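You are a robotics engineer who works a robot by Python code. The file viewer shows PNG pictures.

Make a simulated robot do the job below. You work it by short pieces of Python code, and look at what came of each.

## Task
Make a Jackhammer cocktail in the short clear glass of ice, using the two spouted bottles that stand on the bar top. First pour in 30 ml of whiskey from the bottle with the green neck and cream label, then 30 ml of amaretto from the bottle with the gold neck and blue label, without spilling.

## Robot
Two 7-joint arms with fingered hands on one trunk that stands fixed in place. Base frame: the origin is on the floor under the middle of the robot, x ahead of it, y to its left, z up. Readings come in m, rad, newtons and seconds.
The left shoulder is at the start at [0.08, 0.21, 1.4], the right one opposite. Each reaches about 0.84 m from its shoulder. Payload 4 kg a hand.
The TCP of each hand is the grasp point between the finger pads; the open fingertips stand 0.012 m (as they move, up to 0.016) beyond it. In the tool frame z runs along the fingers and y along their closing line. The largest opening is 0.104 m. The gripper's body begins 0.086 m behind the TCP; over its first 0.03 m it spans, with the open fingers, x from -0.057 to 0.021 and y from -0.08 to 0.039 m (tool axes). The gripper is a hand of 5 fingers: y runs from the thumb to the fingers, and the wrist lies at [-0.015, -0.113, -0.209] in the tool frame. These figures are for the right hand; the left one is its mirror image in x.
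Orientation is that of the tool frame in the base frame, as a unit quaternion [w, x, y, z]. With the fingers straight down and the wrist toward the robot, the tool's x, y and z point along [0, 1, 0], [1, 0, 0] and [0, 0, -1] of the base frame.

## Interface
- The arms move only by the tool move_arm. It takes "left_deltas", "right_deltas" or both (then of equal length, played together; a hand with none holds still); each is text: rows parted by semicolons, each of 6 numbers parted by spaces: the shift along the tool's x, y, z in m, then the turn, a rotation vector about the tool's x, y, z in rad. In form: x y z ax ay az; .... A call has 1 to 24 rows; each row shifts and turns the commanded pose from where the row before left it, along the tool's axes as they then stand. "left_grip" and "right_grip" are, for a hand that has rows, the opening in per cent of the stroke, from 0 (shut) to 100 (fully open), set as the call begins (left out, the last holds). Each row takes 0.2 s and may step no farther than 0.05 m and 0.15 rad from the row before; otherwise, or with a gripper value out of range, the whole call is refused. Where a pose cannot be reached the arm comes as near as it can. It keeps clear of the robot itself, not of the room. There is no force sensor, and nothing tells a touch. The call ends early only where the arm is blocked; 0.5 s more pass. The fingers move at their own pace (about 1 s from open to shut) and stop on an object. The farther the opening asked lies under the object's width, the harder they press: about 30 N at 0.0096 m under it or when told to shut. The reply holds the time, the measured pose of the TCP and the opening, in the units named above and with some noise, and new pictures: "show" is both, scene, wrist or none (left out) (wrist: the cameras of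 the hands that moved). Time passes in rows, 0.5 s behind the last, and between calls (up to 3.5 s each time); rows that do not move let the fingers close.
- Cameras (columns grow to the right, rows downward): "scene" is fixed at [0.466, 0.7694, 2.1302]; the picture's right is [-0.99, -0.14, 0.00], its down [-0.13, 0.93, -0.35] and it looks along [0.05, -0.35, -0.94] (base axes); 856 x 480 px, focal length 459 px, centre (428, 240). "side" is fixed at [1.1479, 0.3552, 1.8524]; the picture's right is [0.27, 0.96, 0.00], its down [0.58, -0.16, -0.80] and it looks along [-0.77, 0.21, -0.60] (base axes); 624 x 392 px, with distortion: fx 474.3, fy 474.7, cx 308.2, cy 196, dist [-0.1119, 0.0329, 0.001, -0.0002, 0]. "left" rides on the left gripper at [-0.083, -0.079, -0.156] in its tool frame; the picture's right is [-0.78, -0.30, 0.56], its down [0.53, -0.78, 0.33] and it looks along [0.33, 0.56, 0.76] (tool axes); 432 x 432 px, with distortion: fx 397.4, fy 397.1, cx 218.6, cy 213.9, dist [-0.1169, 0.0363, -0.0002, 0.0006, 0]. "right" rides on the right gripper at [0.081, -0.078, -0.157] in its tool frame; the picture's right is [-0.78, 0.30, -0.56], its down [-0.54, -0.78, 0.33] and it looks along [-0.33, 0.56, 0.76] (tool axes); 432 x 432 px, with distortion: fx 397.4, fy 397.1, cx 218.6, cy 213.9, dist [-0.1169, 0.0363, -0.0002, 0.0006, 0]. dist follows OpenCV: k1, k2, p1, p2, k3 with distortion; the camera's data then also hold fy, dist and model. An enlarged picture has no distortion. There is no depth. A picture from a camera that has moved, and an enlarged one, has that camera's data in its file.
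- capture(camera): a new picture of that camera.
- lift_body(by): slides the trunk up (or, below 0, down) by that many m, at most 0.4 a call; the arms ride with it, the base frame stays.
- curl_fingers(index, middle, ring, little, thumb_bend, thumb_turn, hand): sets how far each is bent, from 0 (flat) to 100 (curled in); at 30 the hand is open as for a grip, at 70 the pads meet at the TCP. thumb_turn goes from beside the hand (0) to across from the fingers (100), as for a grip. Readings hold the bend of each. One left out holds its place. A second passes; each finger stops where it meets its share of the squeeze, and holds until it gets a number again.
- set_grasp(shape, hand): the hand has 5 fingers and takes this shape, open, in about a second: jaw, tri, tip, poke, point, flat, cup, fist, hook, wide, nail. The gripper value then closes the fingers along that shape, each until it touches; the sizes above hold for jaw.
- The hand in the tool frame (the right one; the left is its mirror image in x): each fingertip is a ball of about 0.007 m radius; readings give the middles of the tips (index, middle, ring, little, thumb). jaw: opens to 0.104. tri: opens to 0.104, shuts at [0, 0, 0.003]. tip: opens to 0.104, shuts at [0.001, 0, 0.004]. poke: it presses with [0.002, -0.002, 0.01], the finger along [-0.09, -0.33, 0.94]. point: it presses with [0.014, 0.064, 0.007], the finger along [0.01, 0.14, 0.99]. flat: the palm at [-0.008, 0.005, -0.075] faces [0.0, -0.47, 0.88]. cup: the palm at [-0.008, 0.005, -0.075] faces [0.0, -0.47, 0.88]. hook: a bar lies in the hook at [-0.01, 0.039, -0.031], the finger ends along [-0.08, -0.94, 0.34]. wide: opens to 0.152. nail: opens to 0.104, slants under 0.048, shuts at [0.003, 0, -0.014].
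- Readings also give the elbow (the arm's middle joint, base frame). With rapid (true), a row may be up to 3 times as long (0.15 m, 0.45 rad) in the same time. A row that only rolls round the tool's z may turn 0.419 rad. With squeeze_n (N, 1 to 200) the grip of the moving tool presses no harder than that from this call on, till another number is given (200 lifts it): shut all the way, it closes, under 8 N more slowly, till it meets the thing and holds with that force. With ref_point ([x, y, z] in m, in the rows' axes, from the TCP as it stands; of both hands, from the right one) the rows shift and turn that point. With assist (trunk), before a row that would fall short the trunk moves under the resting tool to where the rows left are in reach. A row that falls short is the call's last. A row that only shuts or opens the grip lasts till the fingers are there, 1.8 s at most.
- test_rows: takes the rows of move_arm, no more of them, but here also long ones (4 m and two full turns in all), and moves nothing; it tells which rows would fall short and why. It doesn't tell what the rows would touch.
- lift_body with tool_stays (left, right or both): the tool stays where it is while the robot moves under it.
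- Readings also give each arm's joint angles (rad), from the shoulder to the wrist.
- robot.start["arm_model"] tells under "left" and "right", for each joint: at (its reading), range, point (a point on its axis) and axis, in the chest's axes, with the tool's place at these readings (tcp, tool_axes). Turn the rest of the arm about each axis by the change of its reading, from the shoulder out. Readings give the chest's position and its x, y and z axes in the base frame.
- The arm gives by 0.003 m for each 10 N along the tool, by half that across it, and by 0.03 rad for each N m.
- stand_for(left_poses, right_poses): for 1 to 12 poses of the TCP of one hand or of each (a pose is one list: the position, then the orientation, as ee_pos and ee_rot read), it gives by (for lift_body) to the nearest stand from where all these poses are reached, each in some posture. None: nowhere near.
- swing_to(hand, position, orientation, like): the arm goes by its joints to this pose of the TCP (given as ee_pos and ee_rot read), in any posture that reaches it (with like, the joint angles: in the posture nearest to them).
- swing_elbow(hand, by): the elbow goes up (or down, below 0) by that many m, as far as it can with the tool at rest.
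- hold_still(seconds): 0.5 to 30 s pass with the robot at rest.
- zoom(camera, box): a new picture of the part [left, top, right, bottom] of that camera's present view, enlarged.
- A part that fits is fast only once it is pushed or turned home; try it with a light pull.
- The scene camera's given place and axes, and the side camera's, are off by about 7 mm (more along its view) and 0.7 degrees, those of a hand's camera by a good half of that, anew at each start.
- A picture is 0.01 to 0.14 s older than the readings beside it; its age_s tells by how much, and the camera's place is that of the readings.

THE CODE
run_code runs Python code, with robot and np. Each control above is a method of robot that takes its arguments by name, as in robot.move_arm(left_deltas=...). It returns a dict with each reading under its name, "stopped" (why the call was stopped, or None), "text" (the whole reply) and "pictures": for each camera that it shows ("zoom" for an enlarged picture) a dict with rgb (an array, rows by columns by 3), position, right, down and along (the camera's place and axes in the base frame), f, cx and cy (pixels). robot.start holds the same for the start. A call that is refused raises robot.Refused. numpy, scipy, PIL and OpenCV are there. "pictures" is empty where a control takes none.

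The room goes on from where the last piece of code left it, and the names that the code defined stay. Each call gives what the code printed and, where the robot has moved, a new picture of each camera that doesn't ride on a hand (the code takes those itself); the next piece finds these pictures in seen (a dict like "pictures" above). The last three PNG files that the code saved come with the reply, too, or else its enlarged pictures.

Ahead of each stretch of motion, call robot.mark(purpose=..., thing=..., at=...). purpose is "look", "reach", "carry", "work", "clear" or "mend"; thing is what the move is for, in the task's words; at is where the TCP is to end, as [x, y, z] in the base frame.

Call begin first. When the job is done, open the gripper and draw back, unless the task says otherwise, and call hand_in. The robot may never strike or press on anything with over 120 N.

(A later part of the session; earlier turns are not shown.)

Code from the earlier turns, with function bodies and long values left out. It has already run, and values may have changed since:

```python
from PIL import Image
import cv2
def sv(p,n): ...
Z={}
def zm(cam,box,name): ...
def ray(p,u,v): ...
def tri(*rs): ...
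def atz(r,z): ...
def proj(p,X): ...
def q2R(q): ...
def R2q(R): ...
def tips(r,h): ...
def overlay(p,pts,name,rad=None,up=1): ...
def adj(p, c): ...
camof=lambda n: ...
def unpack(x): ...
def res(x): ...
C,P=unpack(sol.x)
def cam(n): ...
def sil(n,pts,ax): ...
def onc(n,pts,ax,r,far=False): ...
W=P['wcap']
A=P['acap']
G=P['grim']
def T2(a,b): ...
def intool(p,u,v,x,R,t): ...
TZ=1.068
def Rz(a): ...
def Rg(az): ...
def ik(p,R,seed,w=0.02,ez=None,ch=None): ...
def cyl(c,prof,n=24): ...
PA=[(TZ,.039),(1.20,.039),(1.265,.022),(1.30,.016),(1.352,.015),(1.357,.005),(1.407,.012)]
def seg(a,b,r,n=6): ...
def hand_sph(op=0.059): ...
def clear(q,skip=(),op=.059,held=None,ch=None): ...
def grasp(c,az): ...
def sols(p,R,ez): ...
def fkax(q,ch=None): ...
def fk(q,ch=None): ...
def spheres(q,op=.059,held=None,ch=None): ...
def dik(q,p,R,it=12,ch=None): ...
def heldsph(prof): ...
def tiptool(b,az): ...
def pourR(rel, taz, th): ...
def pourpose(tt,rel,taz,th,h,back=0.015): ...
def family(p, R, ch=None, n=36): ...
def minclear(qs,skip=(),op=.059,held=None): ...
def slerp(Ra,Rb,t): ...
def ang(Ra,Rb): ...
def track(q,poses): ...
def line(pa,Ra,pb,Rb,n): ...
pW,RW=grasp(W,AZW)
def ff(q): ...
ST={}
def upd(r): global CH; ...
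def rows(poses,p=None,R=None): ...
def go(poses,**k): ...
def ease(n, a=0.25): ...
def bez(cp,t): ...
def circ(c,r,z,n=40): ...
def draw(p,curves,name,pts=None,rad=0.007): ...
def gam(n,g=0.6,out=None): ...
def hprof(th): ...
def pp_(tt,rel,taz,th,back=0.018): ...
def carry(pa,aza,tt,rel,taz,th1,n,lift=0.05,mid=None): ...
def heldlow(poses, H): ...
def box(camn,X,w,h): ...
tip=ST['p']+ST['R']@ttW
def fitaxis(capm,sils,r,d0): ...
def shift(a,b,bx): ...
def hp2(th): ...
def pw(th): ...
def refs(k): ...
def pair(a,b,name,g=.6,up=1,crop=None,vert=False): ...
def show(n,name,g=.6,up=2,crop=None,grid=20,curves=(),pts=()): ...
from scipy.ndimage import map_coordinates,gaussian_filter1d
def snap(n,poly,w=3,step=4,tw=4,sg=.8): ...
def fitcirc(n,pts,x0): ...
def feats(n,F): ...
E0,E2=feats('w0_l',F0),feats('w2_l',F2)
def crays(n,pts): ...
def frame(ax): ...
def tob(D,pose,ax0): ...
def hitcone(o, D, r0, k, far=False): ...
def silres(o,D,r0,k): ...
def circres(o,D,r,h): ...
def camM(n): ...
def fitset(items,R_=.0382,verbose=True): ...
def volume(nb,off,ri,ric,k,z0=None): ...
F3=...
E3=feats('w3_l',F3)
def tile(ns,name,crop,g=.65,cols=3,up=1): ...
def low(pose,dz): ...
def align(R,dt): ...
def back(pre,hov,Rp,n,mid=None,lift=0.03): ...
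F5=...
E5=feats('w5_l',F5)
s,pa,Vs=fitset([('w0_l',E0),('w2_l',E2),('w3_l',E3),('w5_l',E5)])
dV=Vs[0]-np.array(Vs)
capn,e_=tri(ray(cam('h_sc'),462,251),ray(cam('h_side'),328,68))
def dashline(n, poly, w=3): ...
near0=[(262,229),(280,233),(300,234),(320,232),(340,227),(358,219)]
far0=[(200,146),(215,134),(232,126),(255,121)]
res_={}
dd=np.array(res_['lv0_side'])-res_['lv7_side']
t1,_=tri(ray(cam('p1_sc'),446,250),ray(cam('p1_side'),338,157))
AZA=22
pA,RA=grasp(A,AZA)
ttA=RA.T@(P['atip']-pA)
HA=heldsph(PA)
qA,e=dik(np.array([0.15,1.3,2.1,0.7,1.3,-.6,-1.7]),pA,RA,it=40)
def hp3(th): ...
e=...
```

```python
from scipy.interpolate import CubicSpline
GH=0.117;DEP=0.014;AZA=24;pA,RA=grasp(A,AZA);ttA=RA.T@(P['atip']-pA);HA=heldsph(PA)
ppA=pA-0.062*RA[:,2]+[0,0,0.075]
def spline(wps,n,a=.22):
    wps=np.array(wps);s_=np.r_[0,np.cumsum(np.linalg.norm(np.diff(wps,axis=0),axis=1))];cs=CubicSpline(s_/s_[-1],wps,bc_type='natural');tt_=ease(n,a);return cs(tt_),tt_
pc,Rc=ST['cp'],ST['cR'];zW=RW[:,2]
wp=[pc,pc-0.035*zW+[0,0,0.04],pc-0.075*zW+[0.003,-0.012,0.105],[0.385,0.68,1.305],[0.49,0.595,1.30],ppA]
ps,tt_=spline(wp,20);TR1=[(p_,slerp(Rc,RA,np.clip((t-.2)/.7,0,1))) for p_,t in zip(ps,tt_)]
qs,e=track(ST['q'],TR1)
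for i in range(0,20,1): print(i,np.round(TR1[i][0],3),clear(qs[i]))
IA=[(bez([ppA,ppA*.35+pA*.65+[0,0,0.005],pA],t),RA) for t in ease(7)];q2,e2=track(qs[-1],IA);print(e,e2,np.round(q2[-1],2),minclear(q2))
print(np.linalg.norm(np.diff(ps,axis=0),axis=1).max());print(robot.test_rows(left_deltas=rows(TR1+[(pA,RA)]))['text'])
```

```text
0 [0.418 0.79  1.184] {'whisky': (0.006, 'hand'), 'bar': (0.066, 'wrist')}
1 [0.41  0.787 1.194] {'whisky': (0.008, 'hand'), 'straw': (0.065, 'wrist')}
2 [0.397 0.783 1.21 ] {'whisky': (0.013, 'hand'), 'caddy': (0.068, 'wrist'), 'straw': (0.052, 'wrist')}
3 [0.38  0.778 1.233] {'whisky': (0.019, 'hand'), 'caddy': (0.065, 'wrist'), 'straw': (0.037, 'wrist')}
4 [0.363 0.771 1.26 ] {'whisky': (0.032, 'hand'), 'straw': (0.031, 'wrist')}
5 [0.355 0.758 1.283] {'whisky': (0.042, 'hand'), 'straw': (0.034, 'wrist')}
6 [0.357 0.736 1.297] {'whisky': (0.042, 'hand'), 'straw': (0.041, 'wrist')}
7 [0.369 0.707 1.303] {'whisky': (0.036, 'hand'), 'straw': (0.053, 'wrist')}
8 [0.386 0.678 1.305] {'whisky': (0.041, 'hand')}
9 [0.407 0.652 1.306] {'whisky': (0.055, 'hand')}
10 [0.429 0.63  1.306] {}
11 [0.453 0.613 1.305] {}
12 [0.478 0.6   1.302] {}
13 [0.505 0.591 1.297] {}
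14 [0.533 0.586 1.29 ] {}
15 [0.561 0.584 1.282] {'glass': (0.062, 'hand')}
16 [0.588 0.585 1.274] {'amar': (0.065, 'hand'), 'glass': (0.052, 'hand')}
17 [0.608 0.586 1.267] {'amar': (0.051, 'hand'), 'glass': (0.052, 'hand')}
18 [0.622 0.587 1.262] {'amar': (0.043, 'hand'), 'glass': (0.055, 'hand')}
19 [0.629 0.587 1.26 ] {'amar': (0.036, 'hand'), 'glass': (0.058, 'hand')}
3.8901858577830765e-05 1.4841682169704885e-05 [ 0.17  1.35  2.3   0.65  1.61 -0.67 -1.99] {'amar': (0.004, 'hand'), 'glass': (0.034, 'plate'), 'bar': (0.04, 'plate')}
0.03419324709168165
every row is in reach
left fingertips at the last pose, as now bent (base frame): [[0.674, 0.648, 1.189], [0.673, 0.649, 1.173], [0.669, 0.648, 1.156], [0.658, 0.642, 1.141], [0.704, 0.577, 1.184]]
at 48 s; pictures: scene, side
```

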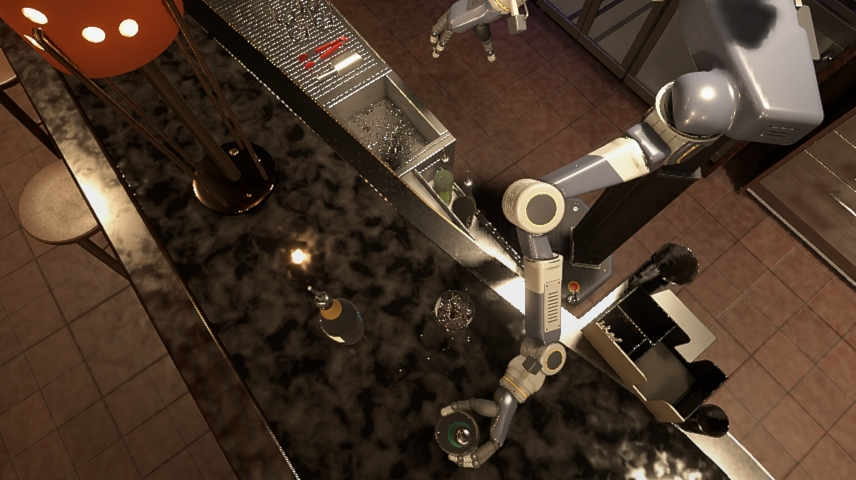

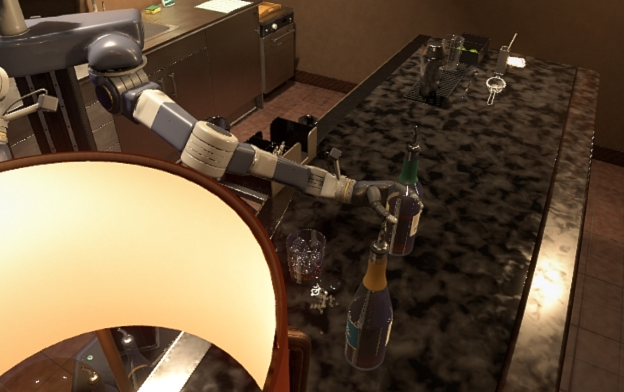

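```python
robot.mark(purpose='clear',thing='whiskey bottle',at=[float(x) for x in pc])
r=go([(pc,Rc)],left_grip=100)
assert r['left_gripper_width']>0.098
robot.mark(purpose='reach',thing='amaretto bottle with the gold neck',at=[float(x) for x in pA])
r=go(TR1)
zm('side',[355,172,459,238],'lv8_side');zm('side',[350,188,454,254],'w_ref3')
zm('scene',[290,265,420,365],'pa_sc');zm('side',[310,215,440,375],'pa_side')
cv=[circ(A,.0151,1.347),circ(A,.039,1.20),circ(A,.039,TZ)]
draw(cam('pa_sc'),cv,'o1.png',tips(r,'left'));draw(cam('pa_side'),cv,'o2.png',tips(r,'left'))
pair('w_ref','w_ref3','o3.png',up=2.5,crop=(190,0,440,200))
for n in ('o1','o2','o3'): Image.open(n+'.png').save(n+'.png')
```

```text
t 49.9 stop None p [0.4222 0.7917 1.1783] err mm [-0.4  0.3 -1.2] rot [0.001 0.003 0.   ] w 0.104 q [ 0.66  1.39  2.15  1.09  0.32 -0.92 -0.82] elb [0.3227, 0.381, 1.3534] chest z 1.3999
t 54.3 stop None p [0.6308 0.5876 1.2599] err mm [ 2.   0.3 -0.1] rot [-0.005  0.005 -0.002] w 0.104 q [-0.09  1.57  2.16  1.22  1.34 -0.55 -1.56] elb [0.3766, 0.1658, 1.4077] chest z 1.3978
lv8_side 2761.0 -268.7 141.6 (388, 624, 3)
w_ref3 2761.0 -239.6 47.1 (388, 624, 3)
pa_sc 2203.7 778.4 -120.0 (480, 856, 3)
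pa_side 1123.3 149.9 -45.1 (388, 624, 3)
at 54 s; pictures: scene, side, o1.png, o2.png, o3.png
```

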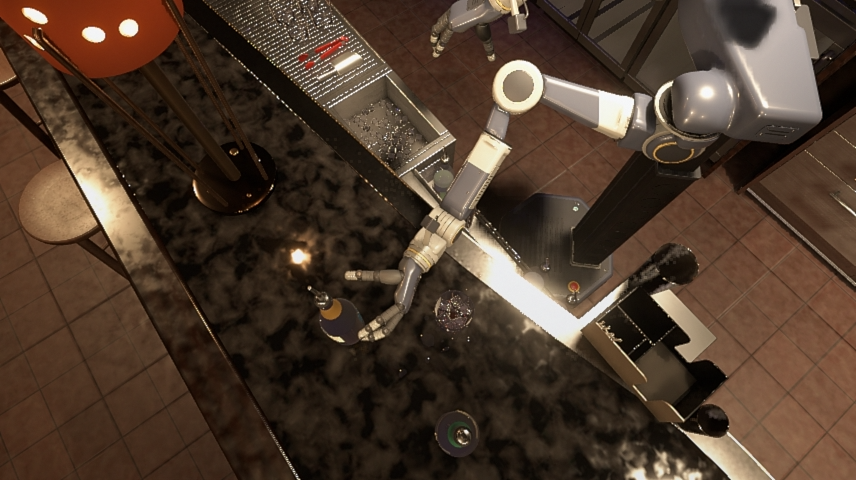

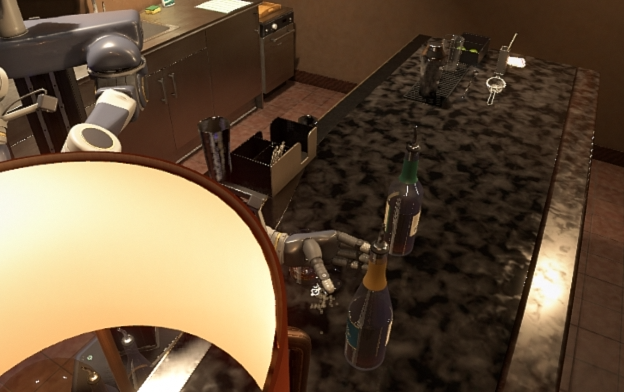

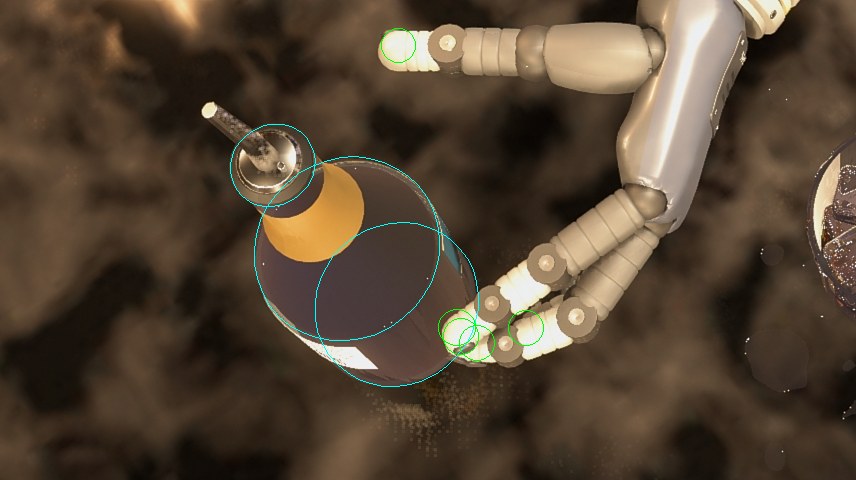

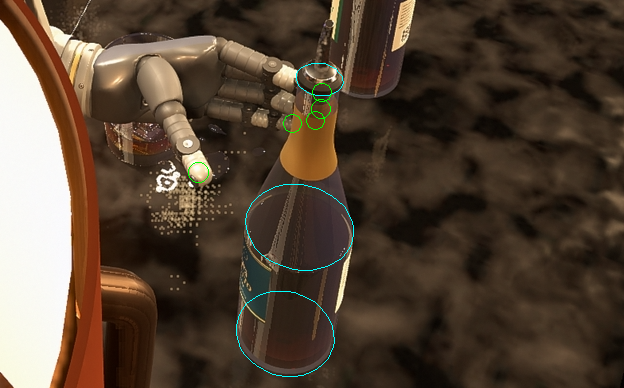

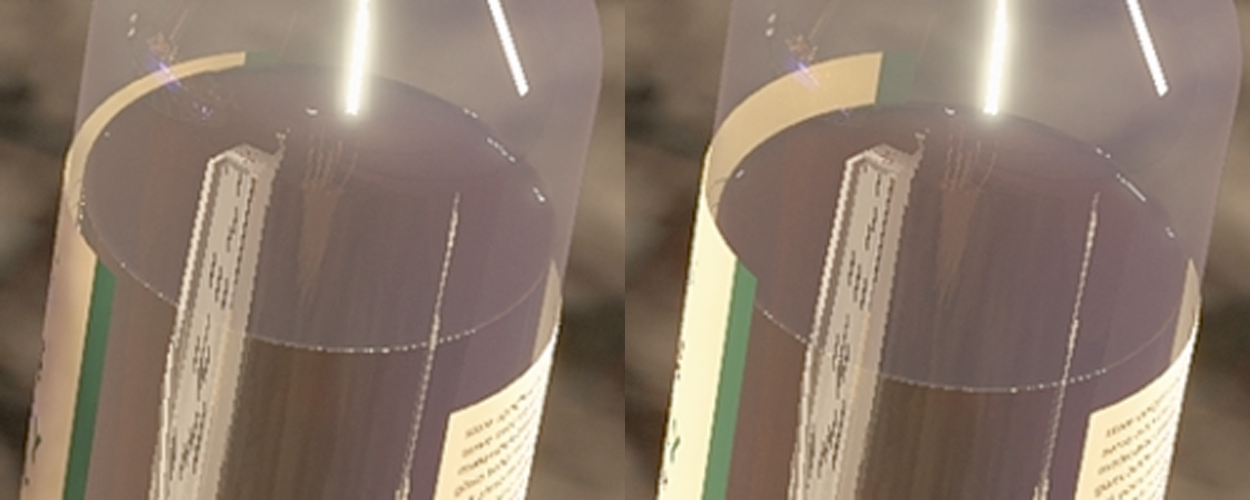

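```python
pA2=pA+np.array([-0.001,-0.0015,0])
IA=[(bez([ppA,ppA*.35+pA2*.65+[0,0,0.005],pA2],t),RA) for t in ease(7)]
q2,e2=track(ST['q'],IA);mc=minclear(q2,('amar',));print(mc);assert min(v[0] for v in mc.values())>0.02
r=go(IA)
r=go([(pA2,RA)],left_grip=0);print(r['left_bend'],r['left_fingertips'])
ST['graspA']=(ST['p'].copy(),ST['R'].copy())
zm('scene',[290,265,420,365],'ca_sc');zm('side',[318,268,422,334],'a0u_side');zm('left',[170,90,432,352],'a0u_l')
gam('ca_sc');show('a0u_side','o1.png',crop=(150,0,480,388));show('a0u_l','o2.png')
```

```text
{'glass': (0.035, 'plate'), 'bar': (0.041, 'plate')}
t 56.3 stop None p [0.6856 0.6109 1.1831] err mm [ 1.2 -0.2 -1.9] rot [-0.003  0.005 -0.002] w 0.104 q [ 0.14  1.34  2.21  0.68  1.68 -0.64 -1.97] elb [0.3743, 0.2349, 1.339] chest z 1.3998
t 58.0 stop None p [0.6853 0.6113 1.1835] err mm [ 0.9  0.2 -1.5] rot [ 0.002  0.006 -0.003] w 0.0667 q [ 0.13  1.34  2.21  0.69  1.68 -0.64 -1.97] elb [0.3743, 0.2349, 1.339] chest z 1.4004
[45.0, 46.0, 45.0, 44.0, 43.0, 99.0] [[-0.0058, 0.0398, 0.0041], [0.0108, 0.0388, 0.003], [0.0271, 0.0389, 0.0009], [0.0433, 0.0425, -0.013], [-0.0003, -0.0433, 0.0028]]
ca_sc 2203.7 778.4 -120.0 (480, 856, 3)
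a0u_side 2715.4 -47.1 -412.7 (388, 624, 3)
a0u_l 626.4 78.9 203.8 (432, 432, 3)
at 58 s; pictures: scene, side, ca_scg.png, o1.png, o2.png
```

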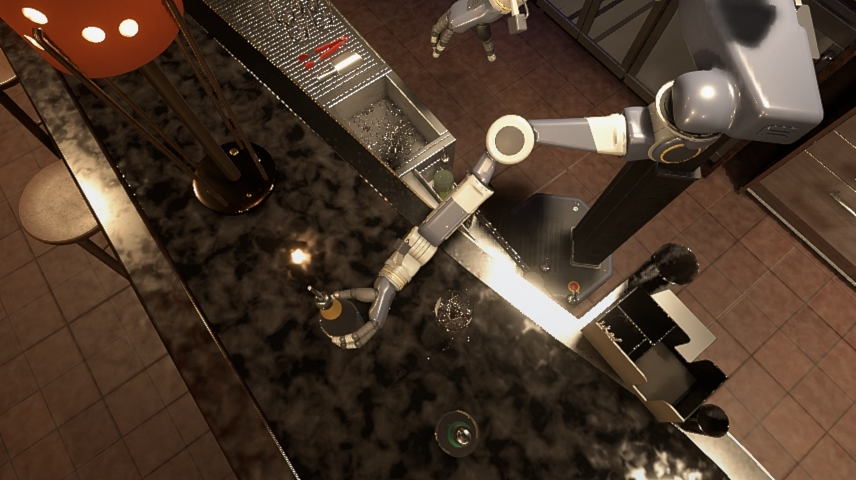

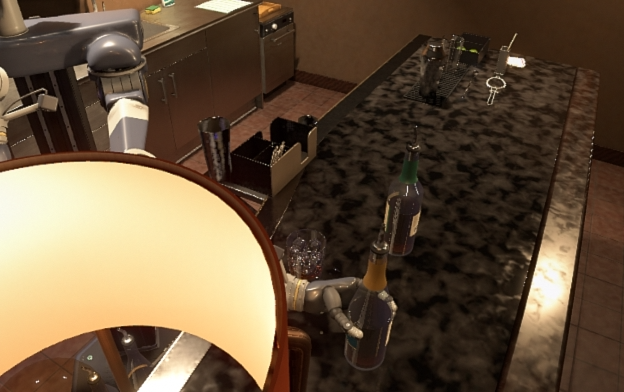

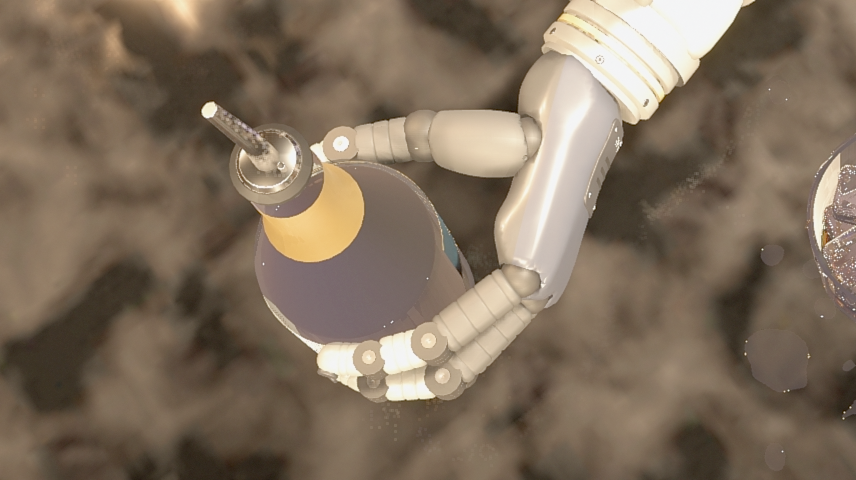

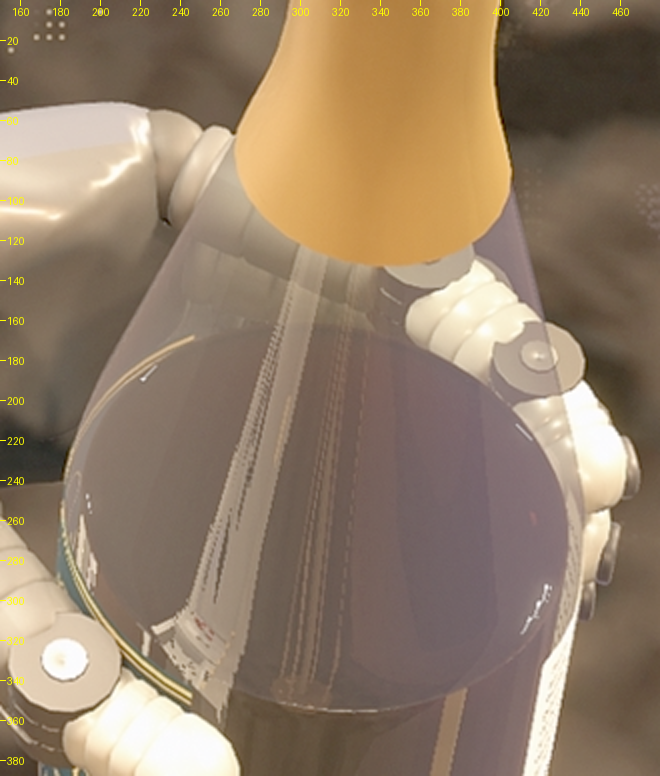

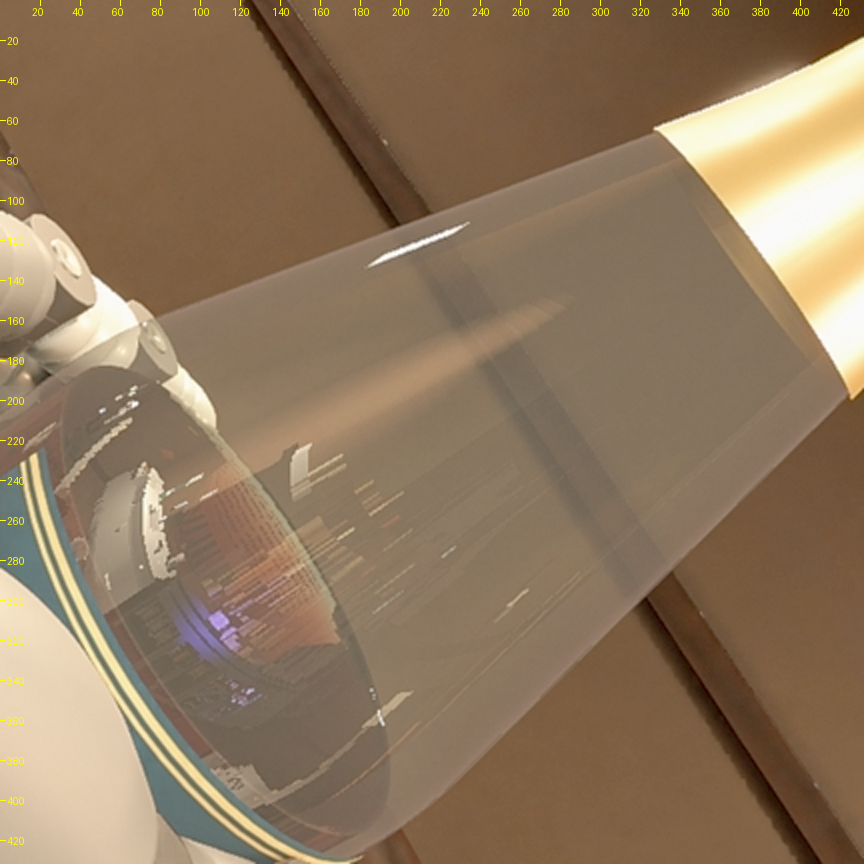

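```python
pg,Rgm=ST['graspA'];ttA=Rgm.T@(P['atip']-pg);axA=Rgm.T@(np.array([A[0],A[1],pg[2]])-pg);print(ttA,axA)
# heads of liquid over the spout against tilt, both bottles
def head(prof,V,th,tip):
    z=np.linspace(prof[0][0],prof[-1][0],800);r=np.interp(z,*zip(*prof));s_,c_=np.sin(np.radians(th)),np.cos(np.radians(th));lo,hi=-.4,.4
    for _ in range(40):
        off=(lo+hi)/2;u=np.clip((off-c_*z)/s_/r,-1,1);v=(r*r*(np.pi-np.arccos(u)+u*np.sqrt(1-u*u))).sum()*(z[1]-z[0])*1e6
        lo,hi=(off,hi) if v<V else (lo,off)
    return off-c_*tip
prW=[(.008,.0357),(.168,.0357),(.196,.0172),(.21,.0125),(.272,.0115)];prA=[(.008,.0367),(.133,.0367),(.20,.0195),(.225,.013),(.28,.0115)]
for th in (75,80,85,90,95,100,105,110): print(th,round(head(prW,480,th,.33),4),round(head(prA,485,th,.336),4))
RELA,TAZA=30,-49
ttAp=np.array([-0.2205,-0.007,-0.020])   # expected after the bottle seats in the fingers
HA2=HA.copy();HA2[:,2]=-0.012+HA2[:,0]*0.06
preA=pourpose(ttAp,RELA,TAZA,66,0.118,0.018);print(preA[0])
wp=[pA2,pA2+[-0.015,0,0.05],[0.60,0.612,1.305],[0.48,0.625,1.325],[0.37,0.668,1.285],preA[0]]
ps,tt_=spline(wp,24,a=.18)
def Rcar(t):
    u=np.clip((t-0.22)/0.78,0,1);y=np.clip((t-0.1)/0.8,0,1);return pourR(RELA,(AZA-RELA)+(TAZA-(AZA-RELA))*y,66*u)
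CA=[(p_,Rcar(t)) for p_,t in zip(ps,tt_)]
qs,e=track(ST['q'],CA);print(e,np.round(qs[-1],2),max(ang(a[1],b[1]) for a,b in zip(CA,CA[1:])),np.abs(np.diff(qs,axis=0)).max(0))
for i in range(24): print(i,np.round(CA[i][0],3),clear(qs[i],('amar',),.042,HA2),heldlow([CA[i]],HA2))
PRA=[pourpose(ttAp,RELA,TAZA,th+3,h,.02) for th,h in ((70,.088),(77,.062),(84,.042),(92,.032),(100,.03),(105,.03))]
q2,e2=track(qs[-1],PRA);print(e2,minclear(q2,('amar',),.042,HA2))
```

```text
[-0.2208 -0.0057 -0.0066] [ 0.0001  0.0011 -0.0134]
75 -0.0493 -0.0507
80 -0.0301 -0.031
85 -0.0113 -0.0116
90 0.0074 0.0075
95 0.0272 0.0277
100 0.0476 0.0488
105 0.068 0.0702
110 0.0882 0.0915
[0.3123 0.7248 1.177 ]
9.382643672047091e-05 [ 0.8   1.34  1.71  1.33 -0.17 -1.55 -1.31] 0.0846642922691479 [0.0857 0.0924 0.1237 0.1429 0.3527 0.1229 0.3849]
0 [0.683 0.611 1.191] {'glass': (0.036, 'plate'), 'bar': (0.047, 'plate')} [0.006]
1 [0.68  0.611 1.203] {'glass': (0.034, 'plate'), 'bar': (0.061, 'plate')} [0.018]
2 [0.675 0.611 1.22 ] {'glass': (0.035, 'plate')} [0.035]
3 [0.666 0.611 1.242] {'glass': (0.042, 'plate')} [0.057]
4 [0.651 0.611 1.264] {'glass': (0.066, 'plate')} [0.079]
5 [0.633 0.611 1.283] {} [0.098]
6 [0.612 0.612 1.298] {} [0.112]
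7 [0.589 0.612 1.31 ] {} [0.123]
8 [0.564 0.614 1.319] {'glass': (0.062, 'held')} [0.131]
9 [0.539 0.616 1.324] {'glass': (0.053, 'held')} [0.136]
10 [0.513 0.619 1.326] {'glass': (0.05, 'held')} [0.139]
11 [0.487 0.624 1.326] {'glass': (0.052, 'held')} [0.14]
12 [0.461 0.63  1.323] {'whisky': (0.061, 'held'), 'glass': (0.06, 'held')} [0.139]
13 [0.436 0.638 1.318] {'whisky': (0.049, 'held')} [0.136]
14 [0.412 0.647 1.31 ] {'whisky': (0.042, 'held')} [0.132]
15 [0.391 0.657 1.3  ] {'whisky': (0.04, 'held')} [0.125]
16 [0.372 0.667 1.286] {'whisky': (0.042, 'held')} [0.116]
17 [0.356 0.678 1.27 ] {'whisky': (0.044, 'held')} [0.104]
18 [0.343 0.688 1.251] {'whisky': (0.039, 'hand')} [0.091]
19 [0.332 0.699 1.23 ] {'whisky': (0.032, 'hand'), 'straw': (0.063, 'wrist')} [0.075]
20 [0.324 0.709 1.21 ] {'whisky': (0.03, 'hand'), 'straw': (0.052, 'wrist')} [0.06]
21 [0.318 0.717 1.193] {'whisky': (0.03, 'hand'), 'straw': (0.044, 'wrist')} [0.049]
22 [0.314 0.722 1.183] {'whisky': (0.031, 'hand'), 'straw': (0.038, 'wrist')} [0.041]
23 [0.312 0.725 1.177] {'whisky': (0.031, 'hand'), 'straw': (0.036, 'wrist')} [0.037]
1.1909622629030723e-05 {'whisky': (0.035, 'hand'), 'glass': (0.029, 'held'), 'straw': (0.037, 'wrist')}
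at 58 s; pictures: none, as the robot has not moved
```

```python
TAZA=-47.5
preA=pourpose(ttAp,RELA,TAZA,66,0.120,0.016)
wp=[pA2,pA2+[-0.012,0.002,0.05],[0.605,0.622,1.305],[0.485,0.628,1.325],[0.367,0.662,1.285],preA[0]]
ps,tt_=spline(wp,24,a=.18)
def Rcar(t):
    u=np.clip((t-0.15)/0.85,0,1);y=np.clip(t/0.85,0,1);return pourR(RELA,(AZA-RELA)+(TAZA-(AZA-RELA))*y,66*u)
CA=[(p_,Rcar(t)) for p_,t in zip(ps,tt_)]
qs,e=track(ST['q'],CA);mc=minclear(qs,('amar',),.042,HA2);print(e,mc,np.round(qs[:,5],2),np.abs(np.diff(qs,axis=0)).max(0),heldlow(CA,HA2))
PRA=[pourpose(ttAp,RELA,TAZA,th+3,h,.02) for th,h in ((77,.062),(92,.032),(105,.03))]
tx=robot.test_rows(left_deltas=rows(CA))['text'];tx2=robot.test_rows(left_deltas=rows(CA[1::2]+PRA))['text'];print(tx,tx2)
assert tx.startswith('every') and tx2.startswith('every') and min(v[0] for v in mc.values())>0.028
robot.mark(purpose='carry',thing='amaretto bottle, to the glass of ice',at=[float(x) for x in preA[0]])
r=go(CA);print(r['left_bend'])
tip=ST['p']+ST['R']@ttAp;print(tip)
zm('scene',[420,290,600,440],'a1_sc');zm('side',[285,130,425,218],'a1_side');zm('scene',[425,290,545,357],'a2_sc')
show('a1_sc','o1.png',up=1,grid=40);show('a1_side','o2.png',pts=proj(cam('a1_side'),tip));show('a2_sc','o3.png',up=1,grid=40,pts=proj(cam('a2_sc'),tip))
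```

```text
7.74409066315464e-05 {'glass': (0.024, 'plate'), 'bar': (0.049, 'plate'), 'whisky': (0.036, 'hand'), 'straw': (0.031, 'wrist')} [-0.62 -0.58 -0.52 -0.44 -0.4  -0.45 -0.55 -0.65 -0.76 -0.87 -0.99 -1.11 -1.23 -1.34 -1.44 -1.53 -1.59 -1.64 -1.66 -1.64 -1.61 -1.58 -1.56 -1.55] [0.0802 0.0992 0.1035 0.1297 0.3837 0.12   0.3528] [0.006 0.018 0.036 0.058 0.079 0.097 0.112 0.123 0.131 0.137 0.14  0.141 0.14  0.138 0.134 0.128 0.119 0.107 0.093 0.078 0.063 0.051 0.043 0.039]
every row is in reach
left fingertips at the last pose, as now bent (base frame): [[0.335, 0.744, 1.196], [0.324, 0.756, 1.189], [0.312, 0.767, 1.186], [0.296, 0.779, 1.191], [0.289, 0.688, 1.157]] every row is in reach
left fingertips at the last pose, as now bent (base frame): [[0.328, 0.752, 1.259], [0.317, 0.764, 1.265], [0.306, 0.773, 1.273], [0.296, 0.779, 1.29], [0.263, 0.717, 1.223]]
Traceback (most recent call last):
  File "code49", line 11, in <module>
    assert tx.startswith('every') and tx2.startswith('every') and min(v[0] for v in mc.values())>0.028
           ^^^^^^^^^^^^^^^^^^^^^^^^^^^^^^^^^^^^^^^^^^^^^^^^^^^^^^^^^^^^^^^^^^^^^^^^^^^^^^^^^^^^^^^^^^^
AssertionError
at 58 s; pictures: scene, side
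```

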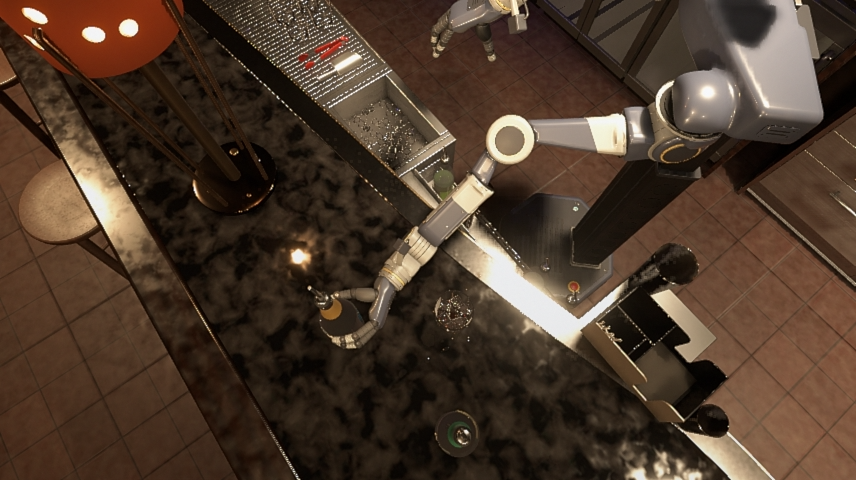

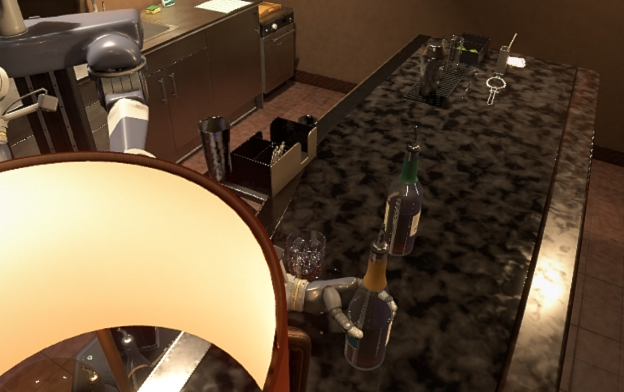

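```python
wp=[pA2,pA2+[-0.008,0.0,0.055],[0.61,0.616,1.308],[0.485,0.626,1.325],[0.367,0.662,1.285],preA[0]]
ps,tt_=spline(wp,24,a=.18)
def Rcar(t):
    u=np.clip((t-0.17)/0.83,0,1);y=np.clip((t-.1)/0.78,0,1);return pourR(RELA,(AZA-RELA)+(TAZA-(AZA-RELA))*y,66*u)
CA=[(p_,Rcar(t)) for p_,t in zip(ps,tt_)]
qs,e=track(ST['q'],CA);mc=minclear(qs,('amar',),.042,HA2);print(e,mc,np.round(qs[:,5],2))
tx=robot.test_rows(left_deltas=rows(CA))['text'];print(tx)
assert tx.startswith('every') and min(v[0] for v in mc.values())>0.028
robot.mark(purpose='carry',thing='amaretto bottle, to the glass of ice',at=[float(x) for x in preA[0]])
r=go(CA);print(r['left_bend'])
tip=ST['p']+ST['R']@ttAp;print(tip)
zm('scene',[420,290,600,440],'a1_sc');zm('side',[285,130,425,218],'a1_side');zm('scene',[425,290,545,357],'a2_sc')
show('a1_sc','o1.png',up=1,grid=40);show('a1_side','o2.png',pts=proj(cam('a1_side'),tip));show('a2_sc','o3.png',up=1,grid=40,pts=proj(cam('a2_sc'),tip))
```

```text
9.105508855559936e-05 {'glass': (0.035, 'plate'), 'bar': (0.047, 'plate'), 'whisky': (0.036, 'hand'), 'straw': (0.031, 'wrist')} [-0.63 -0.61 -0.58 -0.52 -0.43 -0.38 -0.46 -0.57 -0.68 -0.78 -0.9  -1.02 -1.14 -1.25 -1.36 -1.46 -1.53 -1.58 -1.61 -1.62 -1.59 -1.57 -1.55 -1.54]
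every row is in reach
left fingertips at the last pose, as now bent (base frame): [[0.335, 0.744, 1.196], [0.324, 0.756, 1.189], [0.312, 0.767, 1.186], [0.296, 0.779, 1.191], [0.289, 0.688, 1.156]]
t 64.0 stop None p [0.3092 0.7195 1.1786] err mm [ 0.  -0.4 -0.4] rot [-0.005 -0.001  0.001] w 0.0555 q [ 0.79  1.47  1.83  1.42 -0.3  -1.55 -1.4 ] elb [0.3057, 0.4084, 1.3679] chest z 1.3955
[48.0, 47.0, 46.0, 47.0, 52.0, 99.0]
[0.4297 0.5649 1.2818]
a1_sc 1469.1 165.6 -160.0 (480, 856, 3)
a1_side 2076.2 104.6 291.6 (388, 624, 3)
a2_sc 3274.9 21.4 -355.6 (480, 856, 3)
at 65 s; pictures: scene, side, o1.png, o2.png, o3.png
```

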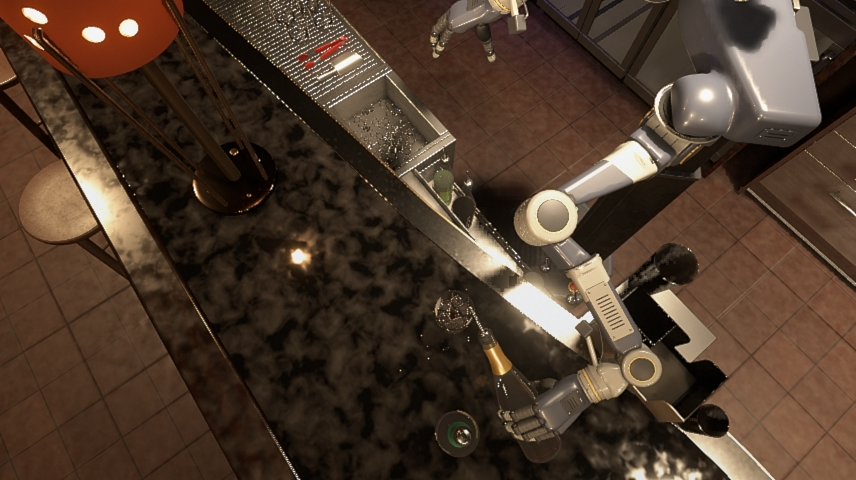

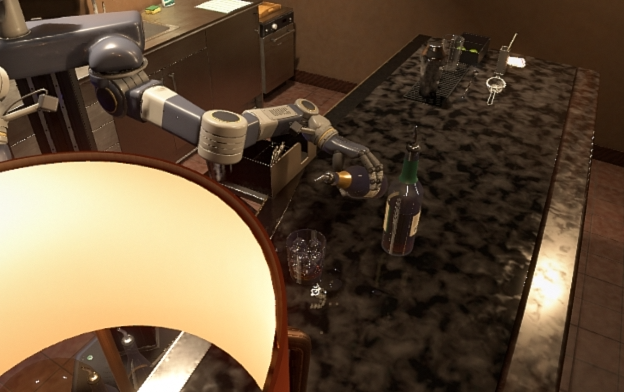

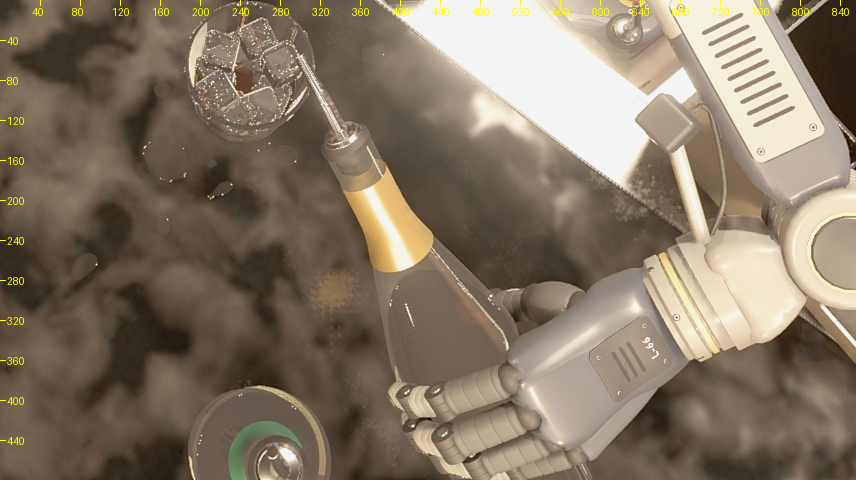

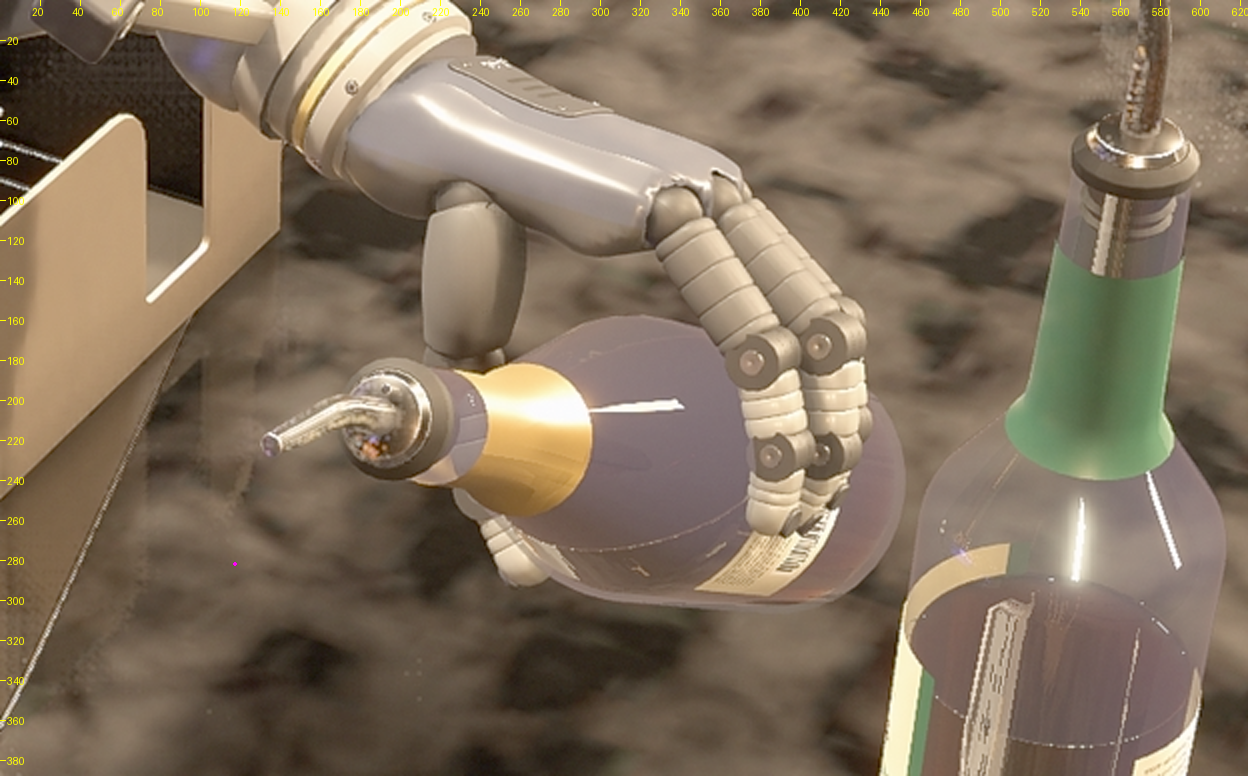

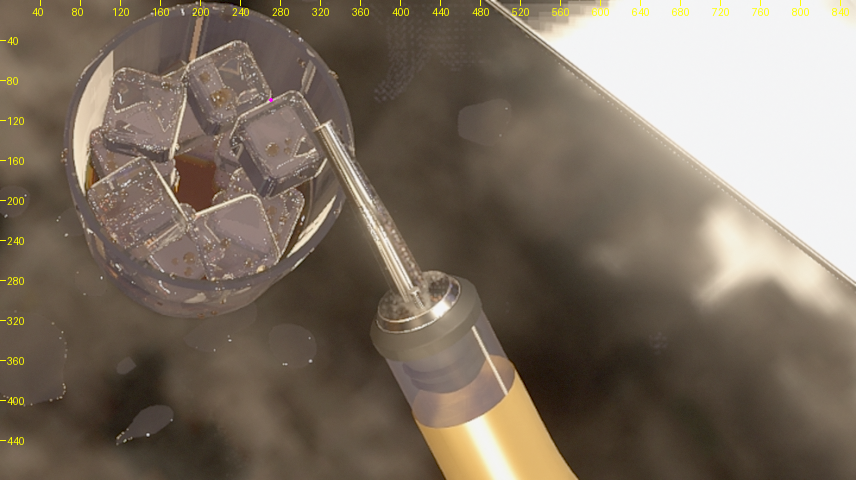

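```python
tipm,e1=tri(ray(cam('a2_sc'),323,125),ray(cam('a1_side'),135.5,222.5));capm,e2=tri(ray(cam('a2_sc'),418,303),ray(cam('a1_side'),195,208))
print(tipm,e1,capm,e2,tipm-G,ST['r']['left_fingertips'])
Rt=ST['R'].T;print('tip tool',Rt@(tipm-ST['p']),'cap tool',Rt@(capm-ST['p']))
zm('scene',[470,370,610,470],'a3_sc');zm('left',[170,90,432,352],'a0_l');zm('left',[130,40,432,342],'a0b_l')
show('a3_sc','o1.png',up=1,grid=40);show('a0_l','o2.png');show('a0b_l','o3.png')
```

```text
[0.4173 0.576  1.3045] [0.0009, 0.0009] [0.3874 0.6139 1.2854] [0.0011, 0.0011] [-0.0231  0.0231  0.1431] [[-0.0056, 0.0352, 0.0035], [0.011, 0.0357, 0.0038], [0.0273, 0.038, 0.0007], [0.0433, 0.0405, -0.0121], [0.0003, -0.0402, 0.0034]]
tip tool [-0.2147  0.0052 -0.0447] cap tool [-0.163   0.0096 -0.0449]
a3_sc 2203.7 -109.6 -624.0 (480, 856, 3)
a0_l 626.4 78.9 203.8 (432, 432, 3)
a0b_l 541.0 125.0 249.6 (432, 432, 3)
at 65 s; pictures: o1.png, o2.png, o3.png
```

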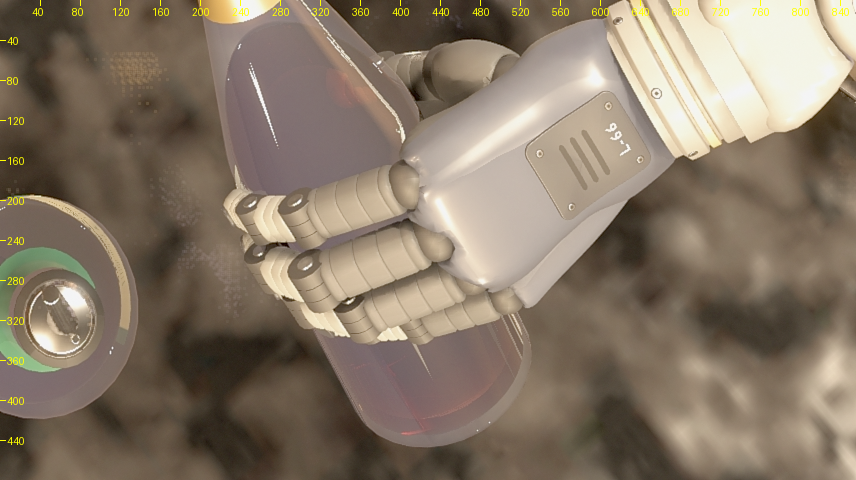

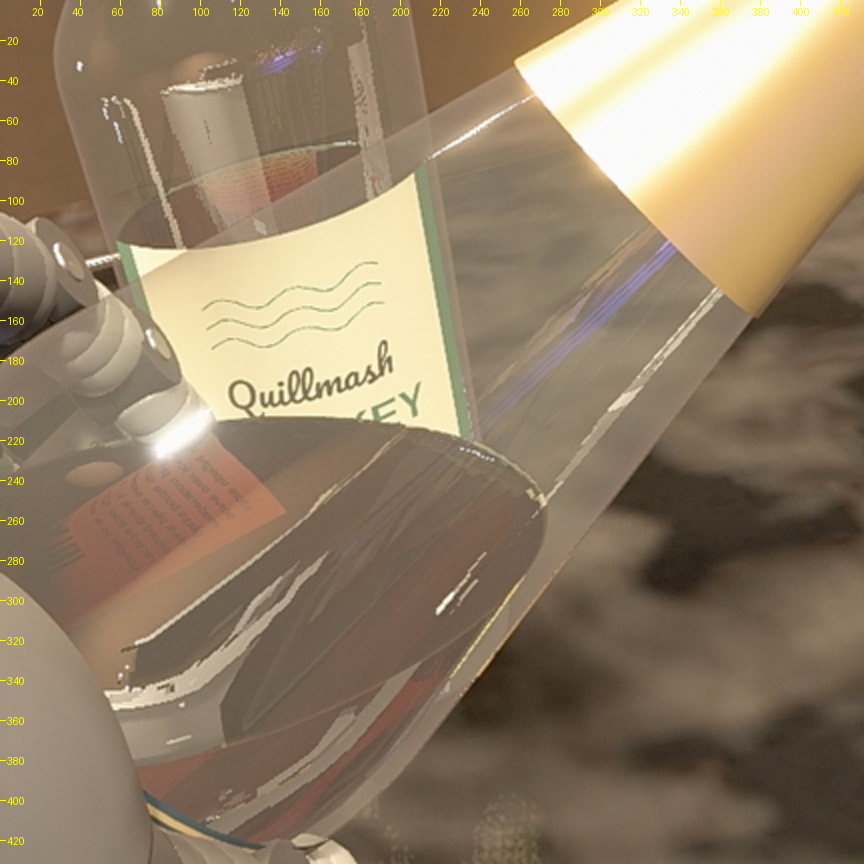

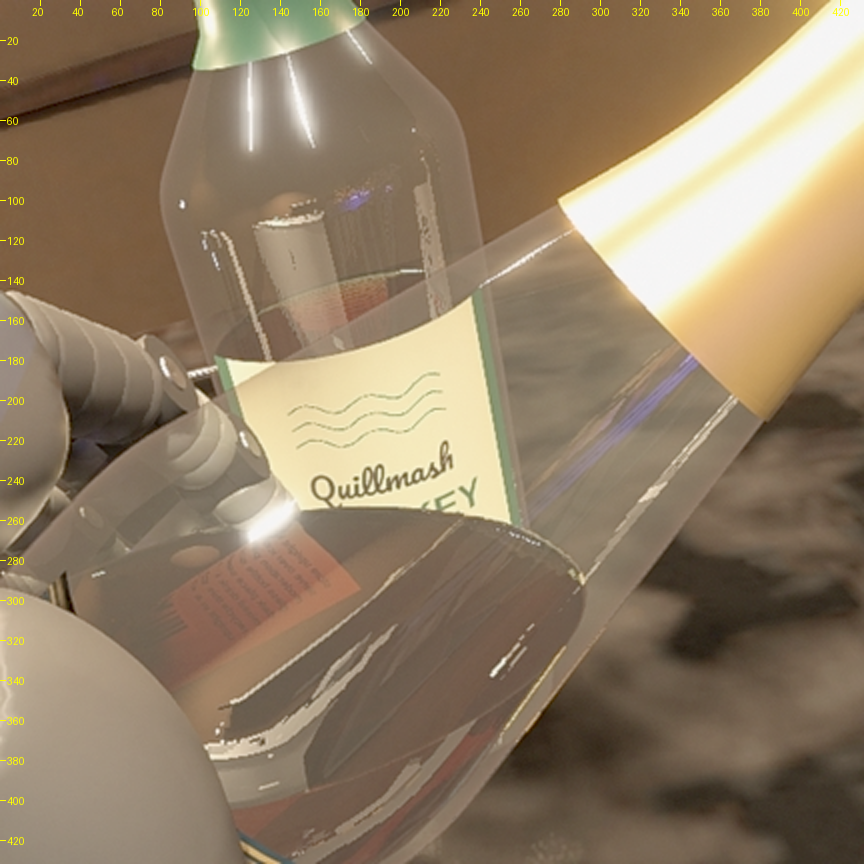

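```python
dA,rs=fitaxis(capm,[('a1_side',330,302.5),('a1_side',400,304),('a3_sc',320,340),('a3_sc',350,400),('a3_sc',524,322)],.039,-ST['R'][:,0])
print('axis',dA,rs,'tilt',np.degrees(np.arccos(dA[2])),'az',np.degrees(np.arctan2(dA[1],dA[0])))
dtA=Rt@dA;ctA=Rt@(capm-ST['p']);print('tool axis',dtA,'at grip',ctA-dtA*ctA[0]/dtA[0],'base low',(capm-dA*(A[2]-TZ))[2]-.039*np.sqrt(1-dA[2]**2)-TZ)
r=robot.hold_still(seconds=1.0);upd(r);print(r['left_bend'],r['left_fingertips'])
zm('scene',[425,290,545,357],'a4_sc');zm('left',[170,90,432,352],'a1_l');zm('left',[130,40,432,342],'a1b_l');zm('side',[285,130,425,218],'a4_side');zm('side',[256,222,360,288],'a0g_side');zm('side',[315,148,419,214],'a0b_side')
print(shift('a2_sc','a4_sc',(360,265,520,420)),shift('a1_side','a4_side',(165,175,300,260)),shift('a0_l','a1_l',(250,10,400,170)))
show('a1_l','o1.png');show('a0g_side','o2.png',up=2,crop=(160,20,460,388))
```

```text
axis [ 0.5418 -0.6243  0.5628] [ 1.3 -0.8 -0.5  0.4  0. ] tilt 55.74759454040546 az -49.04829137843532
tool axis [-0.9845  0.0655 -0.1629] at grip [ 0.     -0.0012 -0.0179] base low 0.0244938226653717
t 66.3 stop None p [0.3092 0.7198 1.1784] err mm [ 0.  -0.1 -0.6] rot [-0.003 -0.     0.004] w 0.0557 q [ 0.79  1.47  1.83  1.41 -0.3  -1.55 -1.4 ] elb [0.3057, 0.4084, 1.3679] chest z 1.3955
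[48.0, 47.0, 46.0, 47.0, 51.0, 100.0] [[-0.0067, 0.0359, 0.0041], [0.011, 0.0357, 0.0038], [0.0276, 0.0389, 0.0013], [0.0433, 0.0405, -0.0121], [0.0012, -0.0393, 0.0025]]
a4_sc 3274.9 21.4 -355.6 (480, 856, 3)
a1_l 626.4 78.9 203.8 (432, 432, 3)
a1b_l 541.0 125.0 249.6 (432, 432, 3)
a4_side 2076.2 104.6 291.6 (388, 624, 3)
a0g_side 2775.4 313.2 -152.1 (388, 624, 3)
a0b_side 2775.4 -34.6 282.8 (388, 624, 3)
(0.995, array([ 2.5149, -2.4961])) (0.987, array([-3.5266,  0.9121])) (1.0, array([-0.0092,  0.0081]))
at 66 s; pictures: scene, side, a0b_side.png, o1.png, o2.png
```

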